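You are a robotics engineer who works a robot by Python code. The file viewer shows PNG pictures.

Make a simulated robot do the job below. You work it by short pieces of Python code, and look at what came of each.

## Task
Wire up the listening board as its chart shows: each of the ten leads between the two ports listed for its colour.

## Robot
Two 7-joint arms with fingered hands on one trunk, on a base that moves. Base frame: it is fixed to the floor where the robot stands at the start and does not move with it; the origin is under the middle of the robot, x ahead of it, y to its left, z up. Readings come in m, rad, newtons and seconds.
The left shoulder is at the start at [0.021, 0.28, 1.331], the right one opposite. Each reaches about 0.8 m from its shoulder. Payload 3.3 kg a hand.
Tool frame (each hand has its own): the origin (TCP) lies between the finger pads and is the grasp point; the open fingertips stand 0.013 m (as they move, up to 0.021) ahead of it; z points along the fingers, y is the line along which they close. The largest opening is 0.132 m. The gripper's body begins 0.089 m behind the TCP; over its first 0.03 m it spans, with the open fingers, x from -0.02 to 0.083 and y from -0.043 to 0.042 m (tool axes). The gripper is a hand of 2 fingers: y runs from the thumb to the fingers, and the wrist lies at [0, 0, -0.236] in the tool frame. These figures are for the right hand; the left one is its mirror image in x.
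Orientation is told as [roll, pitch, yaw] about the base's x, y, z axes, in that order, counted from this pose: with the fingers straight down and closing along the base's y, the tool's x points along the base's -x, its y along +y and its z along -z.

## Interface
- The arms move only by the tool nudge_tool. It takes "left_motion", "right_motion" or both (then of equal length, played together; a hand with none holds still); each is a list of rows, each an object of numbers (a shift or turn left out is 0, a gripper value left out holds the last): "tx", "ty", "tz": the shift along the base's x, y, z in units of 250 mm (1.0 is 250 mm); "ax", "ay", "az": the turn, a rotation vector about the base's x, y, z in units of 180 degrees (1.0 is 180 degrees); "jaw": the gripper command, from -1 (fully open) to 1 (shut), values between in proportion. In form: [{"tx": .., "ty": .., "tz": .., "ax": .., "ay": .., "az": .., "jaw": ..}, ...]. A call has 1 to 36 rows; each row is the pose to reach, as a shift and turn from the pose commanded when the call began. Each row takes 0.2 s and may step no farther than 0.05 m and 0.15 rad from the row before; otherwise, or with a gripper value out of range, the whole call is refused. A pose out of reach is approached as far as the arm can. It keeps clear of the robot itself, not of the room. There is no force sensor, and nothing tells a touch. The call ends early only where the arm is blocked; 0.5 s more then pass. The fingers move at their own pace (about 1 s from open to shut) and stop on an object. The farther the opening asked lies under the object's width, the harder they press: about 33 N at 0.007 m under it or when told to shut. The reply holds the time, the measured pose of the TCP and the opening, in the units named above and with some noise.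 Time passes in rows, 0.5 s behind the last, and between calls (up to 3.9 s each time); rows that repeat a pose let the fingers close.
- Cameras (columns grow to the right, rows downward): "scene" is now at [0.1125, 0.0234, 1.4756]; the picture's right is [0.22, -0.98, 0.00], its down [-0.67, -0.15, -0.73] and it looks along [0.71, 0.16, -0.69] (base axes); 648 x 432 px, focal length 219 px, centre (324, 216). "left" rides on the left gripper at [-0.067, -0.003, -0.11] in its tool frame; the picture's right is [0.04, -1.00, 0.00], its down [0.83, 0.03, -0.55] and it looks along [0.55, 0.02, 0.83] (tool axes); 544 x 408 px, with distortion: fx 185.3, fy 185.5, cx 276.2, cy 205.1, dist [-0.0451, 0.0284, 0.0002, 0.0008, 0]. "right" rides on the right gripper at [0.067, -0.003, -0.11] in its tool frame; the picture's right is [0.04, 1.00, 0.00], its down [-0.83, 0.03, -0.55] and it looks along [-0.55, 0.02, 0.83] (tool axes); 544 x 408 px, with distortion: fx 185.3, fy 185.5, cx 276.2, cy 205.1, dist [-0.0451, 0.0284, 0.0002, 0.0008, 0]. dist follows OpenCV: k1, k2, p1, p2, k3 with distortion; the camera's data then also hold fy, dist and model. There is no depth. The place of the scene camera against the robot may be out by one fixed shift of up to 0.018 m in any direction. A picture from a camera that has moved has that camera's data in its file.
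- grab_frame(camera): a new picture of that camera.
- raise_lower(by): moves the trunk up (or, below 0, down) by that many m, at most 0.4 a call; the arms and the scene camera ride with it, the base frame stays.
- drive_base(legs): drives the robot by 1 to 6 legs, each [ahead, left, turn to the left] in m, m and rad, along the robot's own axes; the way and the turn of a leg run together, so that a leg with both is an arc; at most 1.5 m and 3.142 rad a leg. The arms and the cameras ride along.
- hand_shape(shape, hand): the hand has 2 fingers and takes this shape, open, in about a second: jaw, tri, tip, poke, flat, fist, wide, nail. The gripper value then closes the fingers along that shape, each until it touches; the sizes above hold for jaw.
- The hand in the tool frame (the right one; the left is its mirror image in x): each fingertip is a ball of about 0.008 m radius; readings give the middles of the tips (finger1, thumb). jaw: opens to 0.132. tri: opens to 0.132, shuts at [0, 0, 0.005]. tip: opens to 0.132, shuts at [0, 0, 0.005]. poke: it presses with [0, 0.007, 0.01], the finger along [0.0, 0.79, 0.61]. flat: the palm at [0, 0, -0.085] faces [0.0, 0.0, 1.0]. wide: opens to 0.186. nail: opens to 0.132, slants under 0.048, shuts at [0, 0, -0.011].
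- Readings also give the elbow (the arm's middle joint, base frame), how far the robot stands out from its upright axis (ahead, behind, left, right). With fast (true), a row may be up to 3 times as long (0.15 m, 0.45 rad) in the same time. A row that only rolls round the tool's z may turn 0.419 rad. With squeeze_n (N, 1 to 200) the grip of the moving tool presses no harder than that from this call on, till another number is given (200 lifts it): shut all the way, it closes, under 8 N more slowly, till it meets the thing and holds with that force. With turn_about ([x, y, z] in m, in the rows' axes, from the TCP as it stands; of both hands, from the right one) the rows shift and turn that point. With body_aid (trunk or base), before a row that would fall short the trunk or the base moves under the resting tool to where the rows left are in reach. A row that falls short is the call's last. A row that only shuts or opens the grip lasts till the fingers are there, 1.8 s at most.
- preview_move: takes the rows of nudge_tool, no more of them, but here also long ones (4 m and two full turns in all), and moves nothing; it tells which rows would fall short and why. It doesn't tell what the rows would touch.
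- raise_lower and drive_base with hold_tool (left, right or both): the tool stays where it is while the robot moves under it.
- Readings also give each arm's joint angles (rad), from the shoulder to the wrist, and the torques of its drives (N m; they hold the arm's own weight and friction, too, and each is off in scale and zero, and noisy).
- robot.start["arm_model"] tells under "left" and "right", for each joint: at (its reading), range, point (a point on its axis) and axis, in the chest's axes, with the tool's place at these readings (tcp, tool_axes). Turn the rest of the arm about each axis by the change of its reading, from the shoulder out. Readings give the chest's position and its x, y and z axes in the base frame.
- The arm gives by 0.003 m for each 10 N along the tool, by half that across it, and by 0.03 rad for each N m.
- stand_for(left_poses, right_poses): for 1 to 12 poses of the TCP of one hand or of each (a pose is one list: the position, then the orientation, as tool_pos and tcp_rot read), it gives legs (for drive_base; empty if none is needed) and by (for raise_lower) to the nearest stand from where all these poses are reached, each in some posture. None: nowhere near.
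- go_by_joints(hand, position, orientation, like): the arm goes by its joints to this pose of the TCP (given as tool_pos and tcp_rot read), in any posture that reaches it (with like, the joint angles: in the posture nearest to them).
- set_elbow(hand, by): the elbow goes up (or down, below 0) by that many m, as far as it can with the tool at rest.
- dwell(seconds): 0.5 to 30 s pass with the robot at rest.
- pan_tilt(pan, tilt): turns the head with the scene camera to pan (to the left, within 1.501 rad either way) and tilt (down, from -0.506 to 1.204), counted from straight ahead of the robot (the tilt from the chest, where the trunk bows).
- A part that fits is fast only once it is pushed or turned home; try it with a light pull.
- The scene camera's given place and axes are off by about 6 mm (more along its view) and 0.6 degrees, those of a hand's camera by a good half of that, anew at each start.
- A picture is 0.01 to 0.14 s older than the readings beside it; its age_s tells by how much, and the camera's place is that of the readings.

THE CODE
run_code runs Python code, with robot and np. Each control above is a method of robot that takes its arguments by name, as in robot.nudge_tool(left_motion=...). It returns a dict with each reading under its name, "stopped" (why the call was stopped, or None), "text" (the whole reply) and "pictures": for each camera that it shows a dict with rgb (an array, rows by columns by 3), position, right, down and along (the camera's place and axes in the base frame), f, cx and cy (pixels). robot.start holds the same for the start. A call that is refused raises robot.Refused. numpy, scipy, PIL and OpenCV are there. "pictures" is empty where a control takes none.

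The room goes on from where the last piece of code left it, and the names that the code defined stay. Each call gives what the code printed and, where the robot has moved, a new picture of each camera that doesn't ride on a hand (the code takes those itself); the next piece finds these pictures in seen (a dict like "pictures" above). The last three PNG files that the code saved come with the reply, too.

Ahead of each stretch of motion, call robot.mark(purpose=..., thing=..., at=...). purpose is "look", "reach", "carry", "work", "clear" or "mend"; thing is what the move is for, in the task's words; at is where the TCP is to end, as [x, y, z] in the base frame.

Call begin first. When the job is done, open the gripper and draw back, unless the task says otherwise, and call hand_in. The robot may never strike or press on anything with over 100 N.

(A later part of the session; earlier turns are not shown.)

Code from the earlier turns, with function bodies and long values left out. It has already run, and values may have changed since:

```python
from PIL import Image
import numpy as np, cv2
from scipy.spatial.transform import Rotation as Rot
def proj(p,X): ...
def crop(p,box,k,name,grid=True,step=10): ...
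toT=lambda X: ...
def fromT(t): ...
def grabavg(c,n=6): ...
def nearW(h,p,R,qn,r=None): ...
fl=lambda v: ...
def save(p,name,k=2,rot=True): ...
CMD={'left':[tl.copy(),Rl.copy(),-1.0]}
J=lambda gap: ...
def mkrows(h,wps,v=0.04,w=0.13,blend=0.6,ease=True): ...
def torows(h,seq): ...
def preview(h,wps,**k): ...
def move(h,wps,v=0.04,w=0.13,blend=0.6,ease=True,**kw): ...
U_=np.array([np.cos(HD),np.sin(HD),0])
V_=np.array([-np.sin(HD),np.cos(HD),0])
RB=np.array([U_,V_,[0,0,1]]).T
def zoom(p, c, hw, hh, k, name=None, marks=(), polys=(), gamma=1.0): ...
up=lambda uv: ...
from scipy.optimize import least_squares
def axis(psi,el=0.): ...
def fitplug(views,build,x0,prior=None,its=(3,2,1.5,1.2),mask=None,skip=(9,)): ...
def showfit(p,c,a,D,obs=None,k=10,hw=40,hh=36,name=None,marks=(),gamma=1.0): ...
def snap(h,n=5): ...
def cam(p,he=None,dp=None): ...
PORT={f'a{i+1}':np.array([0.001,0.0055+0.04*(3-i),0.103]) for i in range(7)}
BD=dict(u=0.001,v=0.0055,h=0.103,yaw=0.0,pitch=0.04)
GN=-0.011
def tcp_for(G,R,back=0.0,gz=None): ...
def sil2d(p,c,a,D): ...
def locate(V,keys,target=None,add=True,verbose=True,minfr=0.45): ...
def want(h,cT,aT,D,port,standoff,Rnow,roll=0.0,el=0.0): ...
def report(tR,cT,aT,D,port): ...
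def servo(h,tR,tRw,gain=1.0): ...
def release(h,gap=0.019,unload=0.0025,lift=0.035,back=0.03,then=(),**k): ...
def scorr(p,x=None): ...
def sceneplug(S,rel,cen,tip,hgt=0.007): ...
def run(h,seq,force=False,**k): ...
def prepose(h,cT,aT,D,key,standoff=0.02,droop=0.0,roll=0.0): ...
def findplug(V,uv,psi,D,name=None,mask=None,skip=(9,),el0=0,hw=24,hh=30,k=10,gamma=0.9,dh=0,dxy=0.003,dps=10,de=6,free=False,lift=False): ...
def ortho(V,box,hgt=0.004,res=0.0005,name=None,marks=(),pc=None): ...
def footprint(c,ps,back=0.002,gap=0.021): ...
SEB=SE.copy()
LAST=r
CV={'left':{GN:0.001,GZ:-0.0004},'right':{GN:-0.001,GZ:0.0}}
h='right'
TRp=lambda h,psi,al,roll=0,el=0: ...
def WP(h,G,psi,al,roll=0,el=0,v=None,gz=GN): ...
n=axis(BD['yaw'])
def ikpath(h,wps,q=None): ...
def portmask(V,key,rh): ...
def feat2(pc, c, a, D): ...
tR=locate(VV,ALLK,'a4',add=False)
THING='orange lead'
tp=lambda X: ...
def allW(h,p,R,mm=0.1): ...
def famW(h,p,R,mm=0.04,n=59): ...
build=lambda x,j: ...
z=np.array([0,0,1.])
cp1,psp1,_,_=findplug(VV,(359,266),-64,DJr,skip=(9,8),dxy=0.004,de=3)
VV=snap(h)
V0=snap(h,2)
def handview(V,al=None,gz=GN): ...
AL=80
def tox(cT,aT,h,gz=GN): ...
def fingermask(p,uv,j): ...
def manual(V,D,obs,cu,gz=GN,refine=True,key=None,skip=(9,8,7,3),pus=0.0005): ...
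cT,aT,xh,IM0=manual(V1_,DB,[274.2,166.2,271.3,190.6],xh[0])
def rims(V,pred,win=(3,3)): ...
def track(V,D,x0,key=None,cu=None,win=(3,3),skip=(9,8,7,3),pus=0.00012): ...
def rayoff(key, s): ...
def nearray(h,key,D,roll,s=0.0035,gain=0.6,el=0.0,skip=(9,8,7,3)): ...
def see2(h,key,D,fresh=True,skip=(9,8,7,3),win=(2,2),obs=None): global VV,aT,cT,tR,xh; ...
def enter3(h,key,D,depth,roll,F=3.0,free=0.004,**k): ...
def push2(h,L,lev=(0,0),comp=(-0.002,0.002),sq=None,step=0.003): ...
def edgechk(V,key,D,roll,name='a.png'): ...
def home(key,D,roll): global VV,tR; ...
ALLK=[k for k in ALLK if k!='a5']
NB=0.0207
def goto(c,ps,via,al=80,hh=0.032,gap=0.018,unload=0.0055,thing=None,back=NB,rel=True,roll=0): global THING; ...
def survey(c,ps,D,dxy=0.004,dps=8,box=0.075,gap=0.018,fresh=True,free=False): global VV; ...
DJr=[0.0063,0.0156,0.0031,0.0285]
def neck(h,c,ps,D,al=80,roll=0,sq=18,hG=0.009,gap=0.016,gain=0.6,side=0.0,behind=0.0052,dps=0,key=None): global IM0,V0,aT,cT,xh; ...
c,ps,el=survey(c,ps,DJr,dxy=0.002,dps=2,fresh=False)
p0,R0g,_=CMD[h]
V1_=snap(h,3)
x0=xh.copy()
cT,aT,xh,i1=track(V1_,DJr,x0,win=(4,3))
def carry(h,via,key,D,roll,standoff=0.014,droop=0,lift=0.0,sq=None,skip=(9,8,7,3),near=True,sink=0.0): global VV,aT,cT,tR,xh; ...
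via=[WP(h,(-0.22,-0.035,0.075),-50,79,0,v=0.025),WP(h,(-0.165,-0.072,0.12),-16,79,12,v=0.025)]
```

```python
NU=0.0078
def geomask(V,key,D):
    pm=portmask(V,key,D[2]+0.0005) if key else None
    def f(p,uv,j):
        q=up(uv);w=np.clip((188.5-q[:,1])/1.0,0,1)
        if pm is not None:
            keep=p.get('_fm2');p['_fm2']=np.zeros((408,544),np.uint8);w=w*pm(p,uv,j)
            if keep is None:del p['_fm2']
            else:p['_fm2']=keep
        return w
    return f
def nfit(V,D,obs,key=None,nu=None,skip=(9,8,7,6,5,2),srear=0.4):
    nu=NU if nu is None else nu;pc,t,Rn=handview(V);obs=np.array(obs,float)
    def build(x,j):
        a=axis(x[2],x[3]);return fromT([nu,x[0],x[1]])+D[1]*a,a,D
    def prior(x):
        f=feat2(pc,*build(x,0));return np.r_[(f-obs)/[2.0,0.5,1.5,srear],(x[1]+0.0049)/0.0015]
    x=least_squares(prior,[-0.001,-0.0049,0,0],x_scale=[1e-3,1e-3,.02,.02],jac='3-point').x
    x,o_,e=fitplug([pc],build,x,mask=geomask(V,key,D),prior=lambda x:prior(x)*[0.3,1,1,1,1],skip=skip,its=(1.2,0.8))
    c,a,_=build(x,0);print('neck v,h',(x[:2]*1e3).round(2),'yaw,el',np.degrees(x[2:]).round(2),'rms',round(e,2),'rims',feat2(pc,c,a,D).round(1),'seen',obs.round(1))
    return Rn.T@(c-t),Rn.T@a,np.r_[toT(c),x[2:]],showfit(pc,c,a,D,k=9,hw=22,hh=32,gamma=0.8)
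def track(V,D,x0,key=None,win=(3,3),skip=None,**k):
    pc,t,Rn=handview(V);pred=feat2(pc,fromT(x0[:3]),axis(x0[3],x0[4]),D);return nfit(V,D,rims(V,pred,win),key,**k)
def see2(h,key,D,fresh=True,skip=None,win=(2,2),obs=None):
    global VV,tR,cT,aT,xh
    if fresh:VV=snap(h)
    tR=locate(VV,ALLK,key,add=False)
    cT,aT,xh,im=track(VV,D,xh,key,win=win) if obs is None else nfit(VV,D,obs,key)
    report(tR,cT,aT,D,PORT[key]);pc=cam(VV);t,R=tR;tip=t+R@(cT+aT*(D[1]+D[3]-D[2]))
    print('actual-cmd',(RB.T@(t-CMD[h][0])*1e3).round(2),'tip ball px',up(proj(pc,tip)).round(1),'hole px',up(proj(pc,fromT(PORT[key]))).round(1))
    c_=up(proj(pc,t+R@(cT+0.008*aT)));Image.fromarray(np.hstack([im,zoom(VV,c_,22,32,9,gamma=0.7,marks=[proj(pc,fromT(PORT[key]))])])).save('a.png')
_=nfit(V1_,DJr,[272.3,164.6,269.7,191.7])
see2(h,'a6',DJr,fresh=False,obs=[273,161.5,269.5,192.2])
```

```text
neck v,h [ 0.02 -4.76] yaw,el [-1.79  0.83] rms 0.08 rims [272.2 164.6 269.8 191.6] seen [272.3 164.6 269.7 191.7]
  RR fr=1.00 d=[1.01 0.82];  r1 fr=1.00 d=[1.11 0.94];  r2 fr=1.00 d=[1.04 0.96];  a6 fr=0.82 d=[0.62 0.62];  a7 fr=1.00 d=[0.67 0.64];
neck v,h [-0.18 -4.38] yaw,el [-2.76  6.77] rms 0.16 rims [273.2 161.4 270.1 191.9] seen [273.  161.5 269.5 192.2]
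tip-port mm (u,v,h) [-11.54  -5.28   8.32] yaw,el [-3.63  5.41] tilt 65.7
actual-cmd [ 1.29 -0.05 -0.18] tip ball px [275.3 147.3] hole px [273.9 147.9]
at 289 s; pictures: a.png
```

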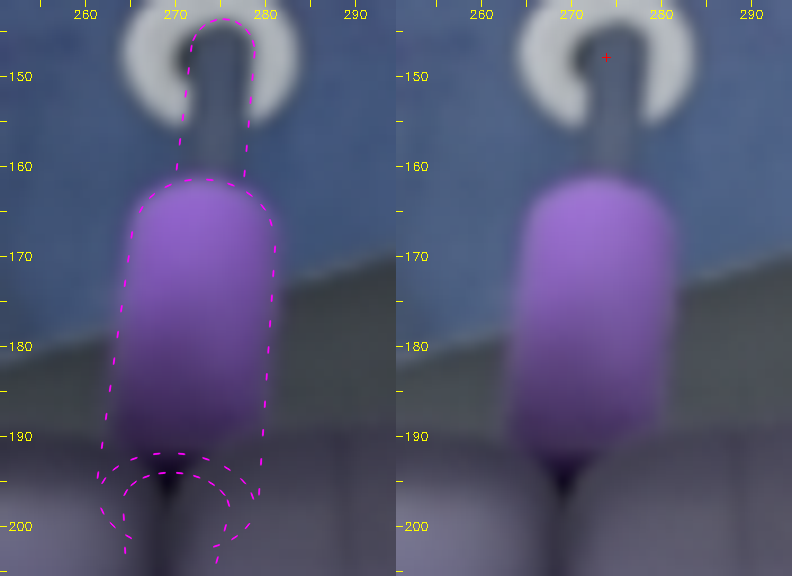

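```python
def nearray(h,key,D,roll,s=0.0035,gain=0.6,almax=83.0):
    robot.mark(purpose='carry',thing=THING,at=fl(fromT(PORT[key])-(0.036+D[3])*U_))
    el=max(0.0,np.degrees(xh[4])+AL-almax)
    n=axis(BD['yaw']);Rr=Rot.from_rotvec(n*np.radians(roll)).as_matrix();pw,Rw=want(h,cT,aT,D,PORT[key],0.0,tR[1],np.radians(roll),0.0)
    tipT=cT+aT*(D[1]+D[3]);Rw=Rot.from_rotvec(-np.radians(el)*(Rr@V_)).as_matrix()@Rw;pw=fromT(PORT[key])-Rw@tipT
    w=pw+Rw@(tR[1].T@(cam(VV)['position']-tR[0]))-fromT(PORT[key]);w=w/(-(w@n));pw=pw+w*(s+D[2])+D[2]*(Rw@aT)
    pw,Rw=servo(h,tR,(pw,Rw),gain);r=move(h,[(pw,Rw,None)],v=0.008,w=0.06,ease=False);print('wrist u',toT(pw-0.2364*Rw[:,2])[0].round(3));see2(h,key,D)
def enter3(h,key,D,depth,roll,F=3.0,free=None,**k):
    n=axis(BD['yaw']);t,R=tR;ball=t+R@(cT+aT*(D[1]+D[3]-D[2]));nk=t+R@(cT-aT*(D[1]+0.005));P=fromT(PORT[key]);p0,R0g,_=CMD[h]
    free=D[3]/3 if free is None else free;perp=lambda w:w-(w@n)*n;lev=perp(ball-nk)
    w=cam(VV)['position']-P;w=w/(-(w@n));s0=(P-ball)@n
    d1=P+w*max(s0-0.001,D[2])-ball;d2=P+w*0.3*D[2]-ball
    cp=F*(-0.0001*np.sin(np.radians(roll))/0.42*V_+np.array([0,0,0.0002]))
    seq=[(p0+d1,R0g,1.0),(p0+(d1+d2)/2,R0g,1.0),(p0+d2,R0g,1.0)]
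    for d in np.linspace(D[2],depth,int(np.ceil((depth-D[2])/0.003))+1)[1:]:
        seq.append((p0+P+(d-D[2])*n-ball+cp*np.clip((d-free)/max(depth-free,1e-4),0,1)+lev*np.clip((d-D[2]-0.001)/min(0.005,depth-D[2]-0.001),0,1),R0g,1.0))
    robot.mark(purpose='work',thing=THING,at=fl(p0+P-ball+(D[3]-D[2])*n))
    r=run(h,seq,**k);print(r[h+'_joint torques']);return r
nearray(h,'a6',DJr,22,s=0.002)
```

```text
t=290.2 rows=2 T=[-0.066  -0.0741  0.0973] err(mm)=[1.7 0.6 0.6] rot=[-0.001  0.003 -0.001] gap=0.001 q=[0.625, 1.436, -0.927, 0.962, -1.037, 0.431, 0.22]
wrist u -0.095
  RR fr=1.00 d=[1.96 0.09];  r2 fr=1.00 d=[2.52 0.43];  a6 fr=0.75 d=[ 2.03 -0.17];  a7 fr=1.00 d=[ 1.93 -0.18];
neck v,h [-0.3  -4.24] yaw,el [-3.14  7.63] rms 0.12 rims [273.6 160.9 270.3 191.8] seen [273.2 161.  270.1 192. ]
tip-port mm (u,v,h) [-1.18 -3.07  3.86] yaw,el [-2.05  4.03] tilt 67.2
actual-cmd [ 1.6  -0.84  0.01] tip ball px [275.8 146.4] hole px [274.4 148. ]
at 290 s; pictures: scene, a.png
```

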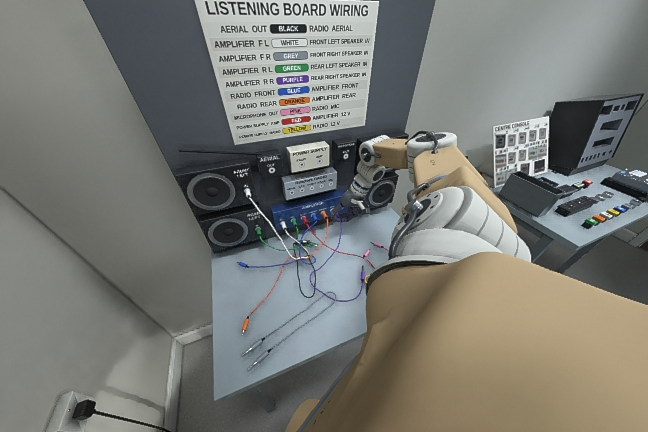

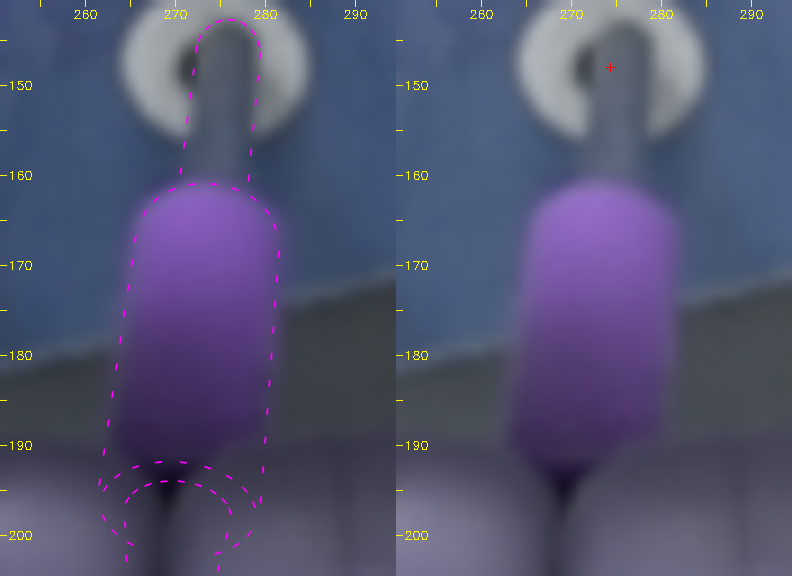

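```python
DJr=[0.0063,0.0156,0.0031,0.028]
print(LAST['right_joint torques'])
r=enter3(h,'a6',DJr,0.012,22)
x0=xh.copy();xh[4]-=np.radians(4);xh[2]-=0.0015
see2(h,'a6',DJr,win=(3,3))
```

```text
[6.87, 18.05, 4.37, 0.42, 0.26, 0.39, -0.04]
t=291.7 rows=6 T=[-0.0536 -0.0734  0.0975] err(mm)=[ 0.4  0.6 -0.5] rot=[-0.004  0.005 -0.002] gap=0.001 q=[0.831, 1.34, -1.028, 0.738, -1.168, 0.412, 0.058]
[10.3, 14.96, 4.04, -0.07, 0.75, 0.25, -0.13]
  RR fr=1.00 d=[1.27 0.71];  r2 fr=0.62 d=[1.96 0.62];  a6 fr=0.80 d=[1.33 0.38];  a7 fr=1.00 d=[1.22 0.43];
neck v,h [-0.2  -4.66] yaw,el [-2.21  3.03] rms 0.1 rims [272.8 163.5 270.1 191.8] seen [273.6 163.7 270.3 191.7]
tip-port mm (u,v,h) [10.73  0.43 -0.25] yaw,el [ 0.51 -0.02] tilt 67.3
actual-cmd [ 0.18 -0.9  -0.81] tip ball px [274.5 151.4] hole px [274.1 156.2]
at 292 s; pictures: scene, a.png
```

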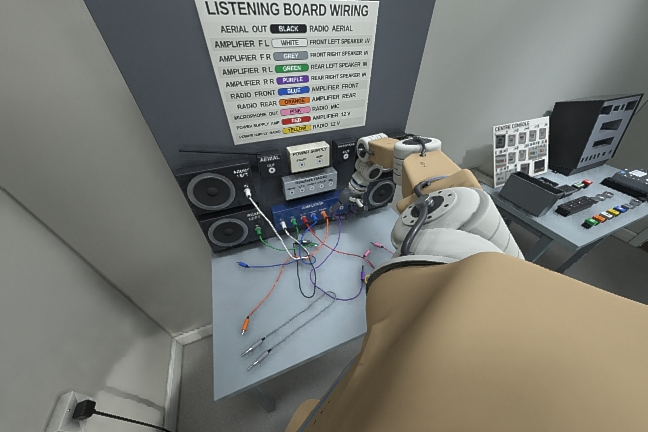

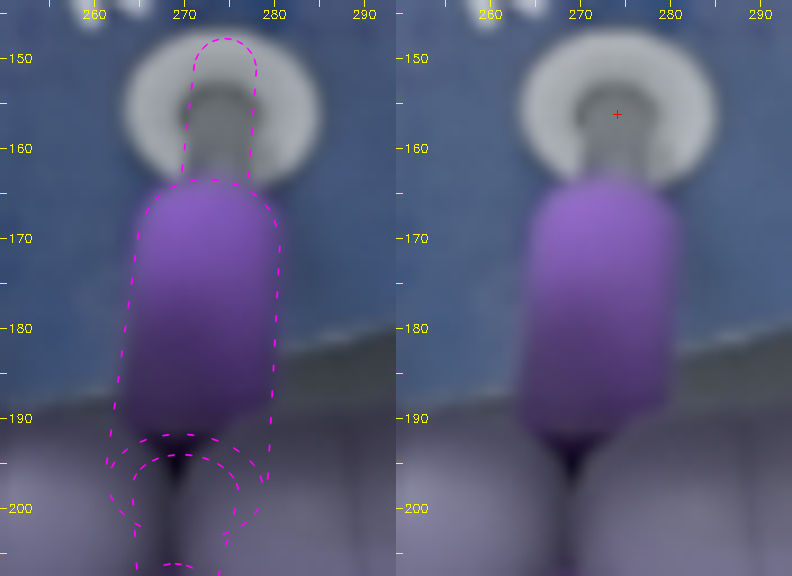

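```python
def push2(h,L,lev=(0,0),comp=(-0.001,0.002),sq=None,step=0.0035,pitch=0,roll=0,dry=False):
    n=axis(BD['yaw']);p0,R0g,_=CMD[h];ds=np.linspace(0,L,int(np.ceil(L/step))+1)[1:];z=np.array([0,0,1.])
    piv=R0g.T@(R0g@(cT-aT*(DCUR[1]+0.006)));ax=Rot.from_rotvec(n*np.radians(roll)).as_matrix()@np.cross(z,n);seq=[]
    for d in ds:
        R=Rot.from_rotvec(-ax*np.radians(pitch)*min(1,d/(0.6*L))).as_matrix()@R0g
        seq.append((p0+R0g@piv-R@piv+d*n+min(1,d/0.004)*(lev[0]*V_+lev[1]*z)+np.clip((d/L-0.3)/0.7,0,1)*(comp[0]*V_+comp[1]*z),R,1.0))
    pv=robot.preview_move(**{h+'_motion':torows(h,seq)})
    if dry or 'every row' not in pv['text']:
        print(pv['text'][:300]);print([None if o is None else o[0].round(2) for o in [nearW(h,*seq[-1][:2],np.array(LAST[h+'_joint angles']))]],np.degrees(np.arcsin(-seq[-1][1][2,2])));return None
    r=run(h,seq,**({} if sq is None else dict(squeeze_n=sq)));print(r[h+'_joint torques']);return r
DCUR=DJr
push2(h,0.0235,pitch=0,roll=22,dry=True);push2(h,0.0235,pitch=8,roll=22,dry=True)
r=push2(h,0.0235,pitch=8,roll=22,sq=24)
home('a6',DJr,22)
```

```text
every row is in reach
right fingertips at the last pose, as now bent (base frame): [[0.878, 0.073, 0.852], [0.875, 0.058, 0.847]]
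[array([ 1.25,  1.19, -1.77,  0.47, -1.01,  0.75,  0.14])] 66.961857673021
every row is in reach
right fingertips at the last pose, as now bent (base frame): [[0.878, 0.073, 0.852], [0.875, 0.058, 0.847]]
[array([ 0.59,  1.44, -0.94,  0.98, -0.84,  0.4 ,  0.31])] 63.59213708809113
t=293.6 rows=7 T=[-0.0348 -0.0736  0.0965] err(mm)=[-5.1  1.1 -3.5] rot=[0.003 0.014 0.006] gap=0.0001 q=[0.511, 1.44, -0.846, 0.991, -0.867, 0.393, 0.293]
[14.11, 24.85, 8.5, -2.33, 3.11, -1.18, -0.16]
  RR fr=1.00 d=[ 0.57 -0.89];  r2 fr=0.57 d=[1.99 0.24];  r3 fr=0.75 d=[ 1.22 -0.01];  a6 fr=0.65 d=[ 0.91 -0.8 ];  a7 fr=1.00 d=[ 0.8 -0.9];
actual-cmd [-4.72 -0.3  -3.25]
home pred [271.92 168.26 268.85 192.65] seen [168.3 192. ] gap mm by front, rear rim [-0.  -0.7]
at 294 s; pictures: scene, a.png
```

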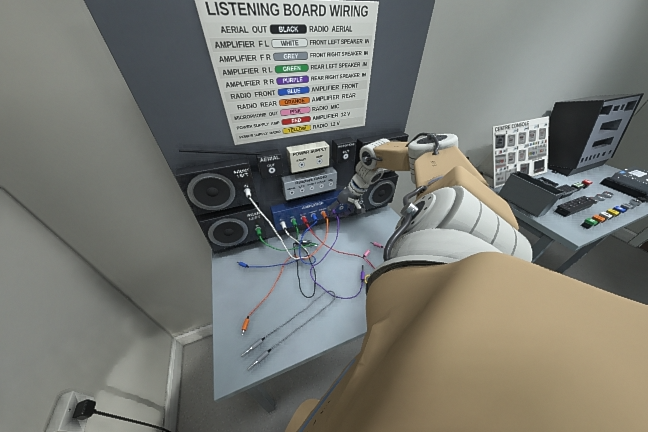

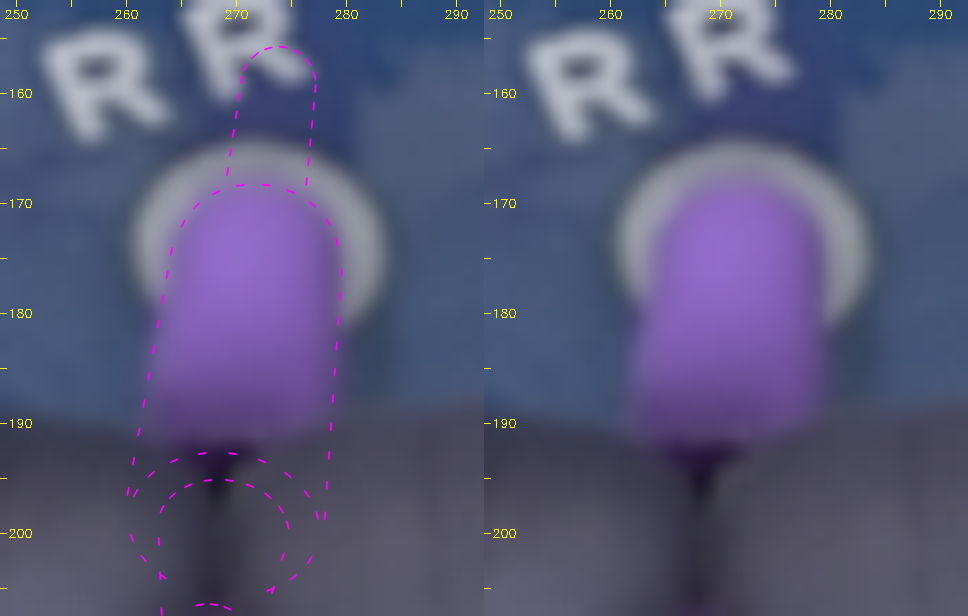

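```python
ALLK=[k for k in ALLK if k!='a6']
S=grabavg('scene',10);Sc=scorr(S,SEB);crop(S,(225,225,390,380),7,'s.png')
q=np.array(LAST['right_joint angles'])
for k,ro in(('a7',22),('a7',18),('RR',0),('RR',-12),('FR',0),('FR',-12)):
    for du,al in((-0.067,82),(-0.056,82),(-0.033,74)):
        p,R,_=WP(h,PORT[k]+[du,0,0.005],0,al,ro);o=nearW(h,p,R,q);print(k,ro,du,al,None if o is None else (o[0].round(2),round(o[1],2)))
```

```text
a7 22 -0.067 82 (array([ 0.72,  1.42, -1.06,  0.79, -1.04,  0.53,  0.16]), np.float64(0.43))
a7 22 -0.056 82 (array([ 1.  ,  1.36, -1.4 ,  0.64, -1.04,  0.62,  0.13]), np.float64(0.43))
a7 22 -0.033 74 (array([ 0.49,  1.44, -0.87,  0.86, -0.83,  0.48,  0.28]), np.float64(0.64))
a7 18 -0.067 82 (array([ 0.67,  1.44, -0.99,  0.88, -1.05,  0.42,  0.21]), np.float64(0.42))
a7 18 -0.056 82 (array([ 0.93,  1.38, -1.24,  0.73, -1.09,  0.46,  0.13]), np.float64(0.38))
a7 18 -0.033 74 (array([ 0.49,  1.46, -0.85,  0.94, -0.85,  0.38,  0.3 ]), np.float64(0.62))
RR 0 -0.067 82 (array([ 0.89,  1.43, -1.19,  0.73, -1.15,  0.16,  0.03]), np.float64(0.32))
RR 0 -0.056 82 (array([ 1.12,  1.35, -1.46,  0.56, -1.15,  0.24, -0.02]), np.float64(0.32))
RR 0 -0.033 74 (array([ 0.65,  1.44, -0.95,  0.78, -0.99,  0.13,  0.07]), np.float64(0.48))
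RR -12 -0.067 82 (array([ 0.81,  1.42, -1.06,  0.93, -1.2 , -0.16,  0.17]), np.float64(0.27))
RR -12 -0.056 82 (array([ 0.92,  1.37, -1.13,  0.8 , -1.21, -0.16,  0.09]), np.float64(0.26))
RR -12 -0.033 74 (array([ 0.63,  1.43, -0.89,  0.95, -1.04, -0.19,  0.15]), np.float64(0.43))
FR 0 -0.067 82 (array([-0.17,  2.01, -0.44,  1.08, -1.02,  0.63,  0.4 ]), np.float64(0.45))
FR 0 -0.056 82 (array([-0.3 ,  2.04, -0.43,  1.03, -0.93,  0.71,  0.44]), np.float64(0.53))
FR 0 -0.033 74 (array([-0.09,  1.95, -0.41,  1.08, -0.97,  0.49,  0.4 ]), np.float64(0.5))
FR -12 -0.067 82 (array([-0.26,  2.08, -0.38,  1.24, -1.04,  0.42,  0.53]), np.float64(0.43))
FR -12 -0.056 82 (array([-0.36,  2.09, -0.33,  1.17, -1.02,  0.47,  0.52]), np.float64(0.45))
FR -12 -0.033 74 (array([-0.19,  2.  , -0.32,  1.22, -1.02,  0.27,  0.49]), np.float64(0.45))
at 294 s; pictures: s.png
```

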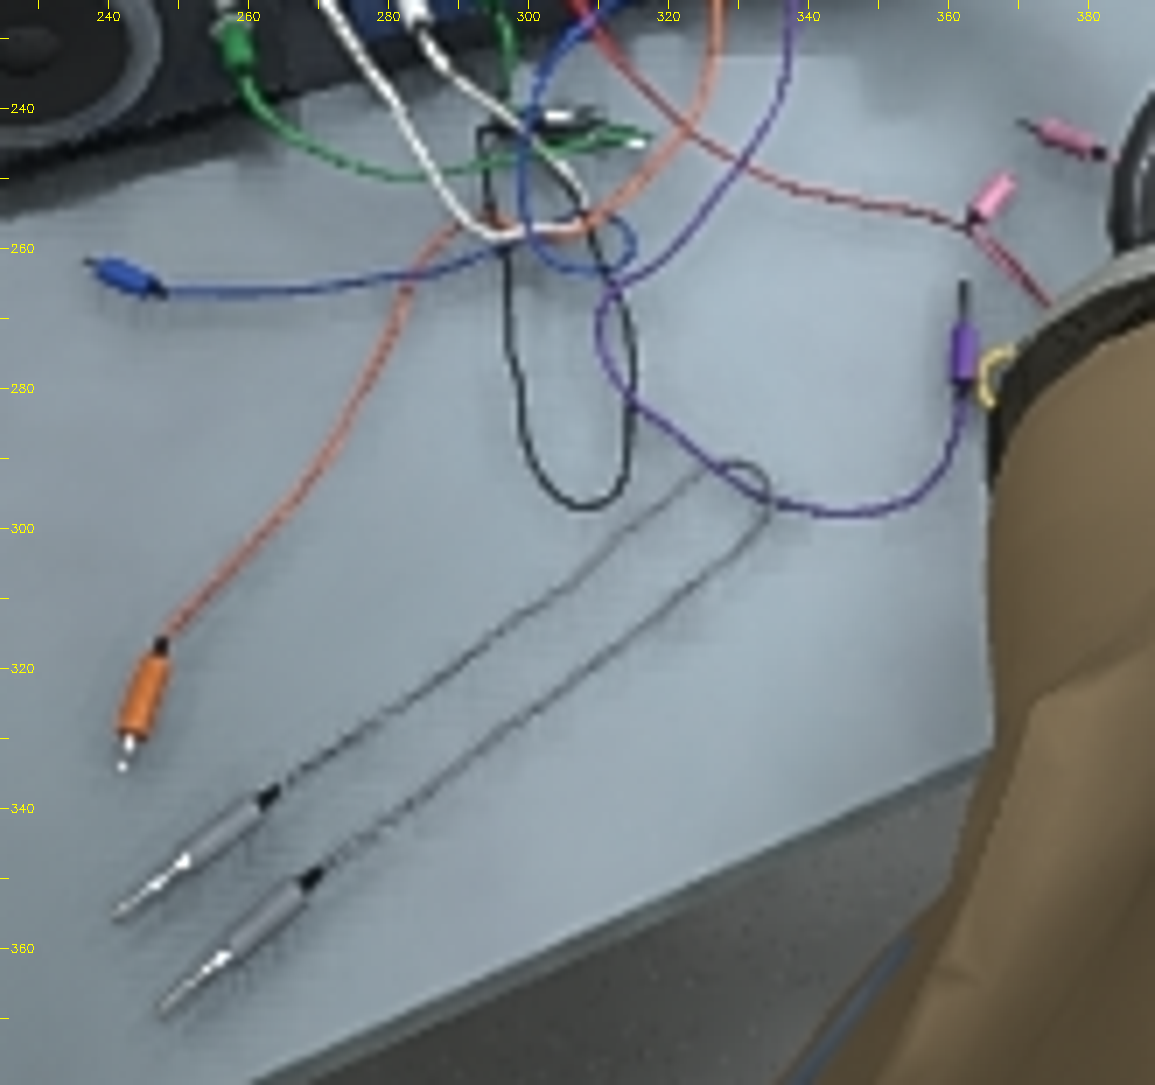

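```python
def neck(h,c,ps,D,al=78,roll=0,sq=18,hG=0.009,gap=0.016,gain=0.6,side=0.0,behind=0.0052,dps=0):
    global cT,aT,xh,V0,IM0,DCUR
    DCUR=D;R=TRp(h,ps+dps,al,roll);a=RB.T@axis(np.radians(ps));l=np.array([-a[1],a[0],0]);G=np.array(c,float)-(D[1]+behind)*a-(CV[h][GN]-side)*l;G[2]=hG
    err=VV['tool'][0]-CMD[h][0];err[2]=0;pg=tcp_for(G,R,gz=GN)-gain*err;j=J(gap);z=np.array([0,0,1.])
    seq=mkrows(h,[(pg+0.009*z,R,j,0.012)],ease=False)+[(pg+0.003*z,R,j),(pg,R,j),(pg,R,1.0),(pg,R,1.0)]
    robot.mark(purpose='reach',thing=THING,at=fl(pg))
    r=run(h,seq,squeeze_n=sq);print(r[h+'_joint torques']);e0=np.radians(al-AL)
    V0=snap(h,3);cT,aT,xh,IM0=track(V0,D,np.array([D[1]+NU,-0.001,-0.004+D[1]*e0,np.radians(-dps),e0]),win=(3,3));return r
cg1,psg1=sceneplug(Sc,(262.5,338.5),(256,343.3),(241.3,355.3));cg2,psg2=sceneplug(Sc,(268.8,350),(262,356),(247.5,369))
cp2,psp2=sceneplug(Sc,(362,280),(362.1,275),(362.3,265))
r=goto(cg2,psg2,[WP(h,(-0.16,-0.05,0.15),15,74,12),WP(h,(-0.27,0.09,0.13),60,75)],al=76,thing='grey lead')
c,ps,el=survey(cg2,psg2,DJr,dxy=0.005,dps=8)
```

```text
scene plug [-0.3413  0.2882  0.007 ] 109.7 len 0.0618
scene plug [-0.3776  0.2781  0.007 ] 111.9 len 0.0621
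scene plug [-0.256  -0.0833  0.007 ] -29.8 len 0.0618
[-0.158 -0.047  0.14 ] [ 0.57  1.89 -1.19  1.92 -0.56  0.08  0.61] margin 0.59 elbow [-0.36 -0.21  0.55]
[-0.269  0.092  0.119] [ 0.84  1.49 -1.17  2.36 -1.11 -0.39  0.4 ] margin 0.16 elbow [-0.31 -0.17  0.46]
[-0.372  0.261  0.021] [ 1.02  0.74 -1.56  1.95 -1.08 -0.49 -0.23] margin 0.39 elbow [-0.26  0.01  0.36]
every row is in reach
t=300.1 rows=25 T=[-0.3717  0.2629  0.0214] err(mm)=[0.  1.9 0.1] rot=[ 0.003 -0.001 -0.   ] gap=0.0179 q=[0.843, 0.74, -1.302, 1.96, -1.234, -0.543, -0.278]
plug [-0.3776  0.2755  0.0069] psi,el [111.6   0.5] [] rms 0.26 score 30.8
at 300 s; pictures: scene, a.png, b.png
```

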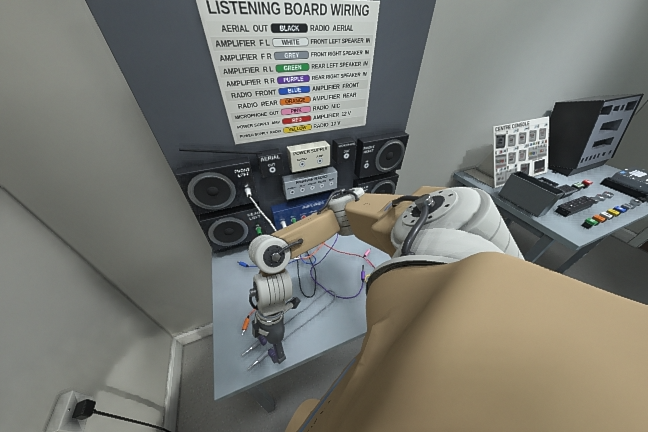

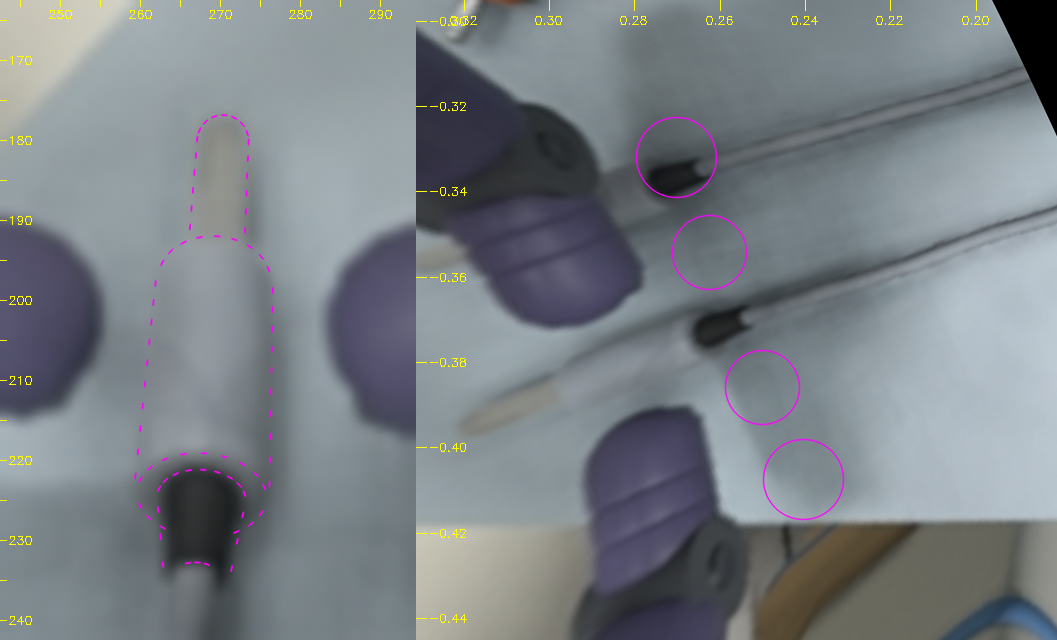

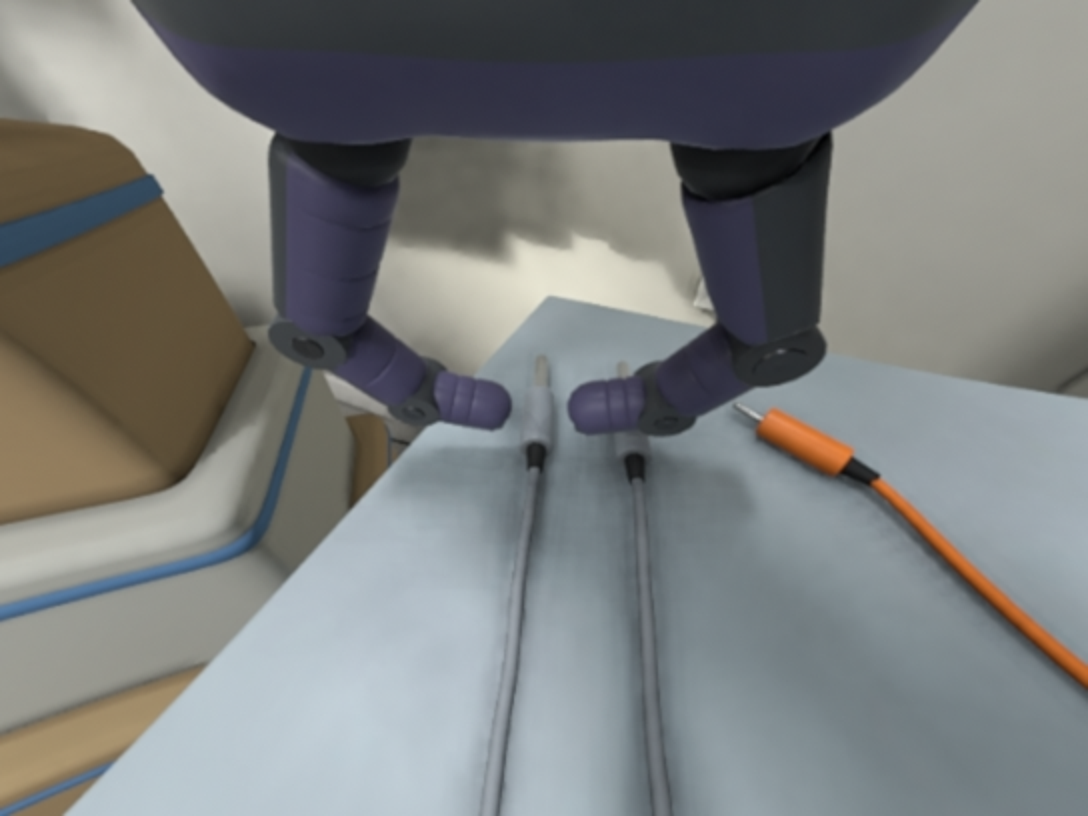

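```python
def neck(h,c,ps,D,al=78,roll=0,sq=18,hG=0.009,gap=0.016,gain=0.6,side=0.0,behind=0.0052,dps=0,slide=0.0):
    global cT,aT,xh,V0,IM0,DCUR
    DCUR=D;R=TRp(h,ps+dps,al,roll);a=RB.T@axis(np.radians(ps));l=np.array([-a[1],a[0],0]);G=np.array(c,float)-(D[1]+behind)*a-(CV[h][GN]-side)*l;G[2]=hG
    err=VV['tool'][0]-CMD[h][0];err[2]=0;pg=tcp_for(G,R,gz=GN)-gain*err;j=J(gap);z=np.array([0,0,1.]);s=-slide*(RB@a)
    seq=mkrows(h,[(pg+s+0.009*z,R,j,0.012)],ease=False)+[(pg+s+0.003*z,R,j)]
    if slide:seq+=[(pg+s*f+0.001*z,R,j) for f in(0.9,0.55,0.2)]
    seq+=[(pg,R,j),(pg,R,1.0),(pg,R,1.0)]
    robot.mark(purpose='reach',thing=THING,at=fl(pg))
    r=run(h,seq,squeeze_n=sq);print(r[h+'_joint torques']);e0=np.radians(al-AL)
    V0=snap(h,3);cT,aT,xh,IM0=track(V0,D,np.array([D[1]+NU,-0.001,-0.004+D[1]*e0,np.radians(-dps),e0]),win=(3,3));return r
def lift(h,D,dz=0.02,back=0.0):
    global cT,aT,xh,V1_
    p0,R0g,_=CMD[h];aw=R0g@aT;robot.mark(purpose='carry',thing=THING,at=fl(p0+dz*z))
    r=run(h,[(p0+s*dz*z-s*back*aw,R0g,1.0) for s in(0.2,0.55,1)]);V1_=snap(h,3)
    cT,aT,xh,i1=track(V1_,D,xh,win=(4,3));Image.fromarray(np.hstack([IM0,i1,zoom(V1_,(271,185),34,32,9,gamma=0.7)])).save('a.png')
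r=neck(h,c,ps,DJr,al=76,roll=-5,hG=0.0102,gap=0.015,slide=0.015)
lift(h,DJr)
```

```text
t=303.2 rows=9 T=[-0.3705  0.2558 -0.0002] err(mm)=[ 0.7 -1.9  0.2] rot=[-0.001 -0.    -0.001] gap=0.0004 q=[0.756, 0.757, -1.332, 1.97, -1.108, -0.698, -0.375]
[11.4, 4.15, 4.04, 3.03, 0.32, 0.14, -0.11]
neck v,h [-0.69 -3.36] yaw,el [-2.22  0.5 ] rms 0.06 rims [273.4 163.3 270.9 190.1] seen [272.2 163.4 271.3 190.1]
t=304.3 rows=3 T=[-0.3703  0.258   0.0195] err(mm)=[ 0.9  0.3 -0.1] rot=[-0.001 -0.    -0.001] gap=0.0002 q=[0.801, 0.759, -1.318, 2.033, -1.201, -0.682, -0.272]
neck v,h [-0.53 -3.49] yaw,el [-2.12  0.19] rms 0.1 rims [273.2 163.6 270.7 190.2] seen [273.4 163.1 270.9 190.3]
at 304 s; pictures: scene, a.png
```

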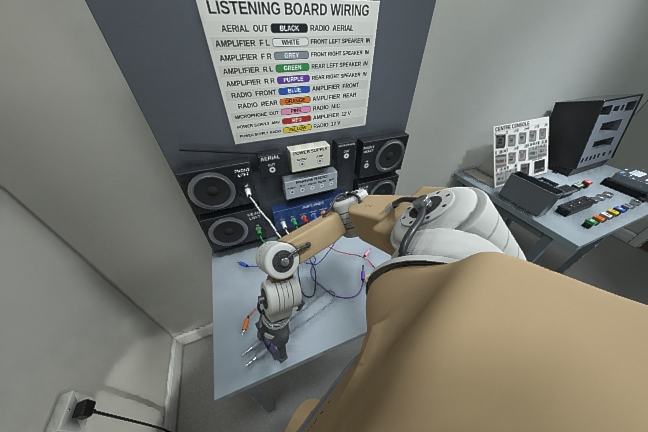

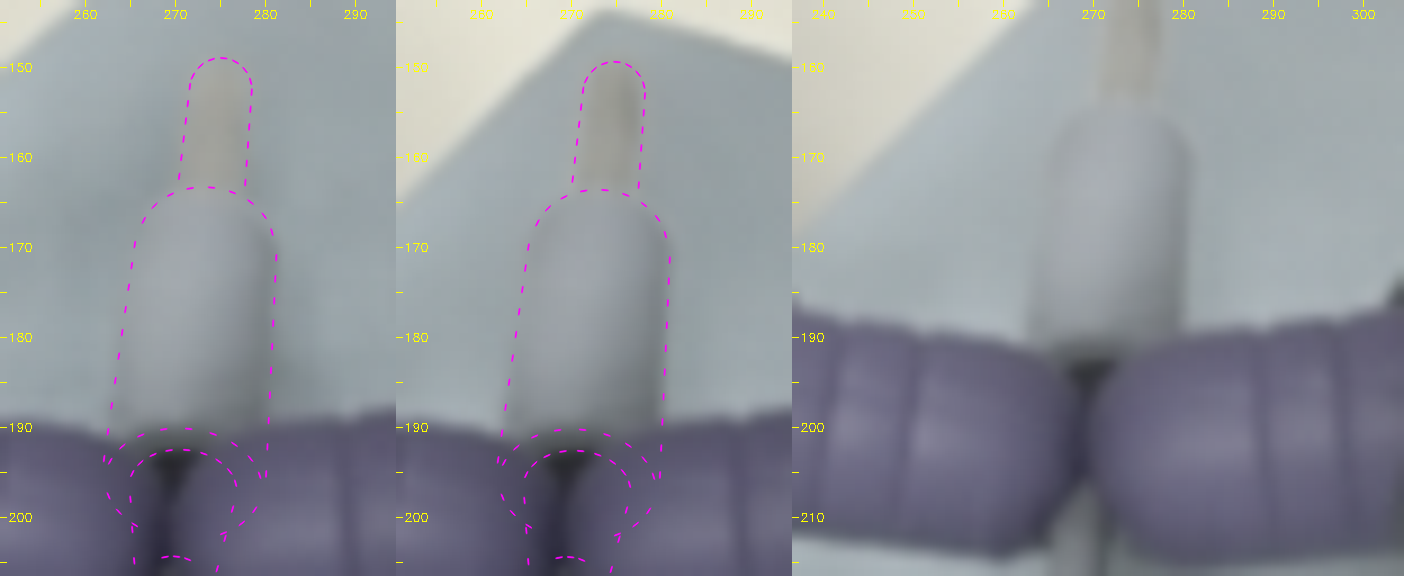

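```python
def carry(h,via,key,D,roll,standoff=0.014,droop=-2,lift=0.0,sq=None,sink=0.0,near=True,s=0.0025,almax=82.0):
    global VV,tR,cT,aT,xh
    pw,Rw=prepose(h,cT,aT,D,key,standoff,droop=droop,roll=np.radians(roll));pw=pw+Rot.from_rotvec(n*np.radians(roll)).as_matrix()@np.array([0,0,0.007+sink])
    p,R,_=CMD[h];kw={} if sq is None else dict(squeeze_n=sq)
    wps=([(p+[0,0,lift],R,None,0.012)] if lift else [])+list(via)+[(pw,Rw,None,0.015)]
    pv=preview(h,wps);assert 'every row' in pv['text'],pv['text']
    robot.mark(purpose='carry',thing=THING,at=fl(pw));r=move(h,wps,**kw)
    VV=snap(h);tR=locate(VV,ALLK,key);x0=xh.copy();x0[2]+=0.0008-sink;x0[4]+=0.04
    cT,aT,xh,im1=track(VV,D,x0,key,win=(4,3));report(tR,cT,aT,D,PORT[key]);print('actual-cmd',(RB.T@(tR[0]-CMD[h][0])*1e3).round(2))
    Image.fromarray(np.hstack([IM0[:576],im1[:576],zoom(VV,(271,175),22,32,9,gamma=0.7)])).save('c.png');save(VV,'b.png',2)
    if near:
        assert abs(np.degrees(xh[4]))<12 and abs(np.degrees(xh[3]))<10 and abs(xh[2]-D[1]*xh[4]+0.0045)<0.0025
        nearray(h,key,D,roll,s=s,almax=almax)
via=[WP(h,(-0.36,0.24,0.075),102,76,-2,v=0.03),WP(h,(-0.28,0.11,0.12),60,76,0,v=0.03),WP(h,(-0.21,-0.05,0.135),20,76,8,v=0.03),WP(h,(-0.14,-0.115,0.125),3,77,17,v=0.025)]
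ikpath(h,via)
carry(h,via,'a7',DJr,20)
```

```text
[-0.36   0.243  0.064] [ 1.19  0.83 -1.65  2.18 -1.14 -0.52  0.11] margin 0.33 elbow [-0.25  0.    0.4 ]
[-0.279  0.112  0.109] [ 1.3   1.39 -1.67  2.36 -1.1  -0.44  0.5 ] margin 0.16 elbow [-0.29 -0.14  0.46]
[-0.208 -0.048  0.124] [ 1.35  1.91 -1.74  2.07 -0.9  -0.1   0.47] margin 0.44 elbow [-0.4  -0.24  0.5 ]
[-0.138 -0.112  0.115] [ 1.37  1.86 -1.83  1.59 -0.77  0.23  0.47] margin 0.7 elbow [-0.38 -0.23  0.49]
t=310.0 rows=23 T=[-0.0762 -0.1158  0.1017] err(mm)=[ 1.3  0.6 -0.3] rot=[ 0.001 -0.001 -0.001] gap=0.0002 q=[0.944, 1.644, -1.532, 1.208, -0.656, 0.494, 0.456]
  r1 fr=0.68 d=[ 2.02 -0.39];  r2 fr=1.00 d=[2.03 0.25];  r3 fr=0.97 d=[1.44 0.09];  a7 fr=0.65 d=[ 1.35 -0.14];
neck v,h [-0.57 -3.36] yaw,el [-2.87 14.49] rms 0.14 rims [273.9 157.  270.7 191.7] seen [273.2 157.5 270.7 191.6]
tip-port mm (u,v,h) [-15.02  -9.8   20.9 ] yaw,el [-6.45 15.03] tilt 66.4
actual-cmd [ 1.25 -0.88 -0.63]
Traceback (most recent call last):
  File "code174", line 16, in <module>
    carry(h,via,'a7',DJr,20)
    ~~~~~^^^^^^^^^^^^^^^^^^^
  File "code174", line 12, in carry
    assert abs(np.degrees(xh[4]))<12 and abs(np.degrees(xh[3]))<10 and abs(xh[2]-D[1]*xh[4]+0.0045)<0.0025
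           ^^^^^^^^^^^^^^^^^^^^^^^^^^^^^^^^^^^^^^^^^^^^^^^^^^^^^^^^^^^^^^^^^^^^^^^^^^^^^^^^^^^^^^^^^^^^^^^
AssertionError
at 310 s; pictures: scene, c.png, b.png
```

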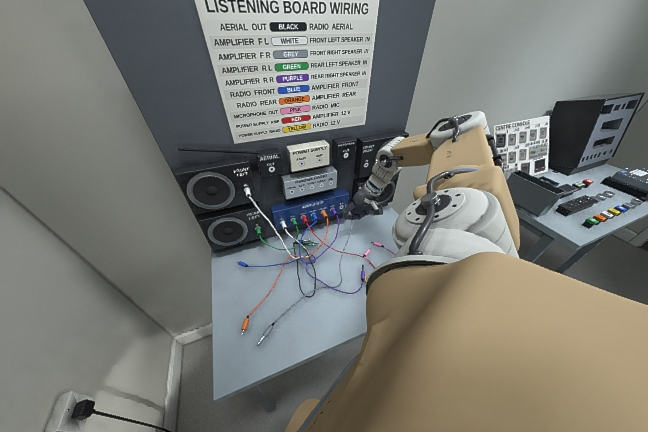

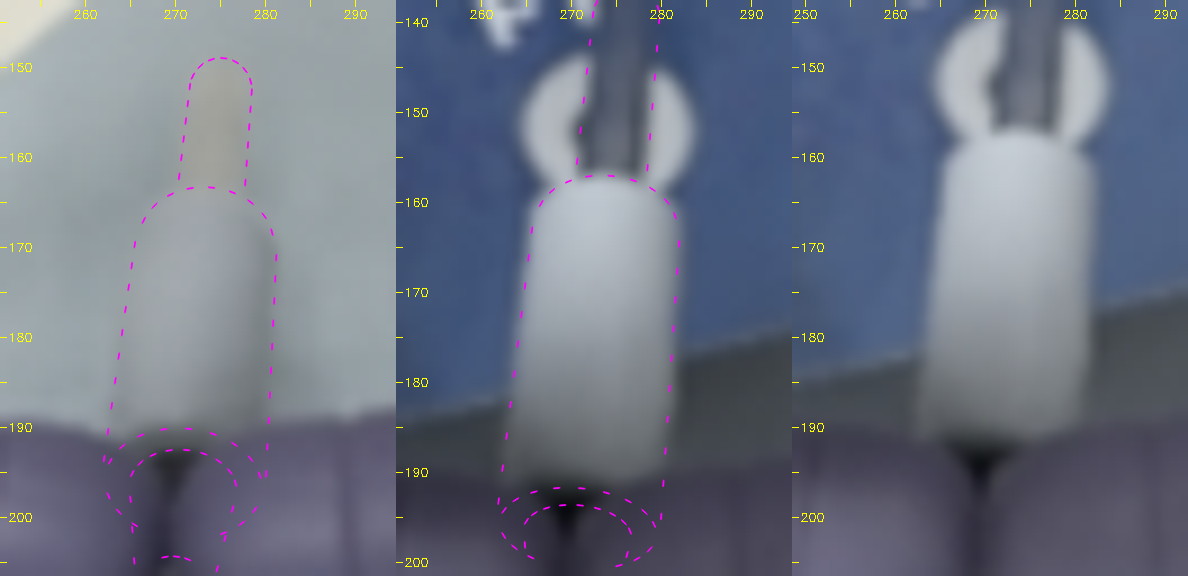

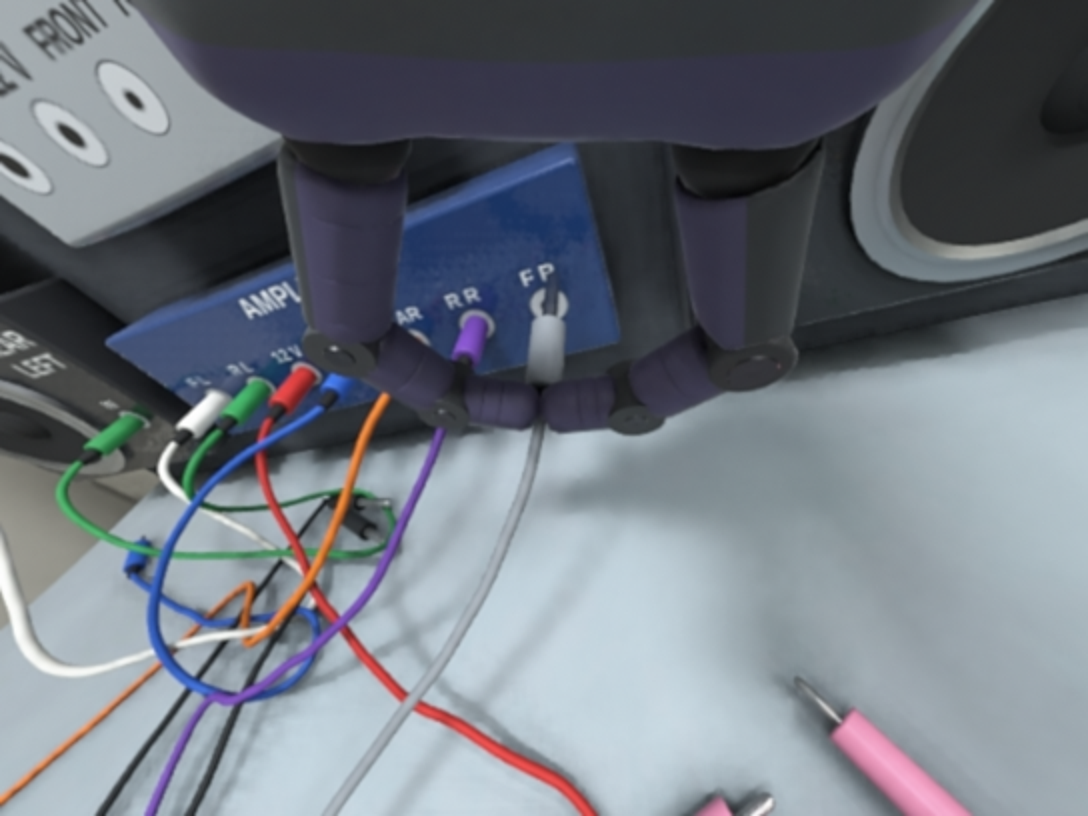

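```python
def enter3(h,key,D,depth,roll,F=3.0,free=None,**k):
    n=axis(BD['yaw']);t,R=tR;ball=t+R@(cT+aT*(D[1]+D[3]-D[2]));nk=t+R@(cT-aT*(D[1]+0.005));P=fromT(PORT[key]);p0,R0g,_=CMD[h]
    free=D[3]/3 if free is None else free;perp=lambda w:w-(w@n)*n;lev=perp(ball-nk);Lr=np.linalg.norm(ball-nk);lv=np.linalg.norm(lev)
    w=cam(VV)['position']-P;w=w/(-(w@n));s0=(P-ball)@n
    d1=P+w*max(s0-0.001,D[2])-ball;d2=P+w*0.3*D[2]-ball
    cp=F*(-0.0001*np.sin(np.radians(roll))/0.42*V_+np.array([0,0,0.0002]))
    seq=[(p0+d1,R0g,1.0),(p0+(d1+d2)/2,R0g,1.0),(p0+d2,R0g,1.0)]
    da=D[2]+0.0015;db=min(da+0.0035,depth);m=max(int(np.ceil(lv/0.003)),1)
    st=[(da,0)]+[(da+(db-da)*s,s) for s in np.linspace(0,1,m+1)[1:]]
    if depth>db+1e-4:st+=[(d,1) for d in np.linspace(db,depth,int(np.ceil((depth-db)/0.003))+1)[1:]]
    for d,s in st:
        arc=np.sqrt(Lr**2-((1-s)*lv)**2)-np.sqrt(Lr**2-lv**2)
        seq.append((p0+P+(d-D[2]-arc)*n-ball+cp*np.clip((d-free)/max(depth-free,1e-4),0,1)+lev*s,R0g,1.0))
    robot.mark(purpose='work',thing=THING,at=fl(p0+P-ball+lev+(D[3]-D[2])*n))
    r=run(h,seq,**k);print(r[h+'_joint torques'])
    # expected pose in the hand once it lies along the port
    global xh
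    aN=R.T@n;xh=tox(cT-aT*D[1]+aN*D[1],aN,h);return r
nearray(h,'a7',DJr,20,s=0.0025,almax=82)
```

```text
t=311.0 rows=3 T=[-0.0655 -0.1118  0.0865] err(mm)=[ 0.5 -1.  -1.5] rot=[ 0.004  0.003 -0.002] gap=0.0002 q=[0.986, 1.48, -1.482, 0.935, -0.878, 0.548, 0.276]
wrist u -0.098
  a7 fr=0.75 d=[ 0.14 -0.08];
neck v,h [-0.71 -2.78] yaw,el [-2.37 14.52] rms 0.12 rims [273.8 156.3 270.9 191.1] seen [273.9 156.4 270.7 191. ]
tip-port mm (u,v,h) [-2.29 -1.75  3.99] yaw,el [-3.96 11.68] tilt 68.9
actual-cmd [ 0.93 -0.84 -0.31] tip ball px [275.7 138.8] hole px [275.5 139.5]
at 311 s; pictures: scene, a.png
```

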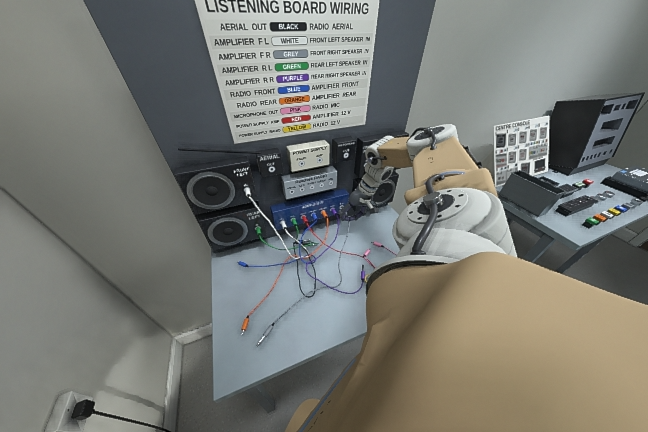

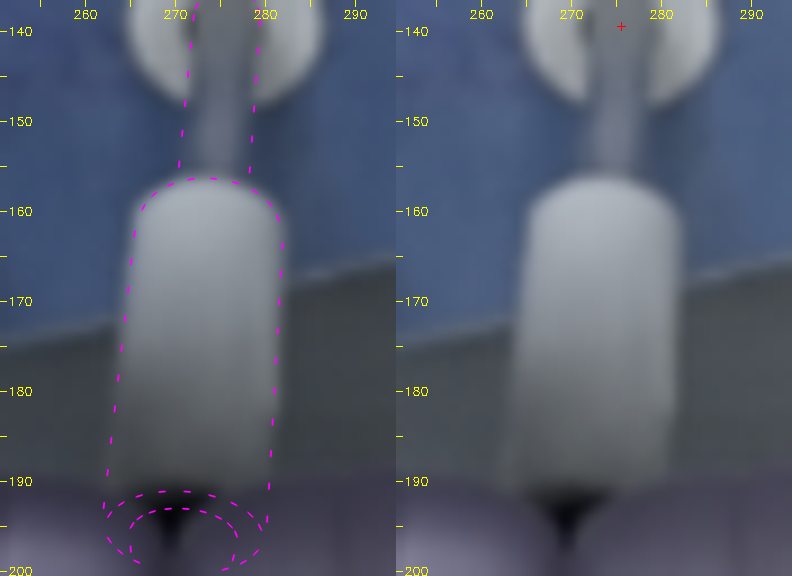

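```python
def tipview(key,D,name='a.png',k=14):
    pc=cam(VV);t,R=tR;c=t+R@cT;a=R@aT;uv,n2,tag=sil2d(pc,c,a,D);P=proj(pc,fromT(PORT[key]))
    polys=[(np.array([u-0.35*np.array([-n_[1],n_[0]]),u+0.35*np.array([-n_[1],n_[0]])]),(255,0,255)) for u,n_,t_ in zip(uv,n2,tag) if t_ in(1,3,4)]
    im=np.hstack([zoom(VV,up(P)+[0,4],15,18,k,gamma=0.7,polys=polys,marks=[P]),zoom(VV,up(P)+[0,4],15,18,k,gamma=0.7)])
    if name:Image.fromarray(im).save(name)
    return im
def see2(h,key,D,fresh=True,skip=None,win=(2,2),obs=None):
    global VV,tR,cT,aT,xh
    if fresh:VV=snap(h)
    tR=locate(VV,ALLK,key,add=False)
    cT,aT,xh,im=track(VV,D,xh,key,win=win) if obs is None else nfit(VV,D,obs,key)
    report(tR,cT,aT,D,PORT[key]);pc=cam(VV);t,R=tR;tip=t+R@(cT+aT*(D[1]+D[3]-D[2]))
    print('actual-cmd',(RB.T@(t-CMD[h][0])*1e3).round(2),'tip ball px',up(proj(pc,tip)).round(1),'hole px',up(proj(pc,fromT(PORT[key]))).round(1))
    Image.fromarray(np.hstack([im[36:540],tipview(key,D,None)])).save('a.png')
_=tipview('a7',DJr)
```

```text
at 311 s; pictures: a.png
```

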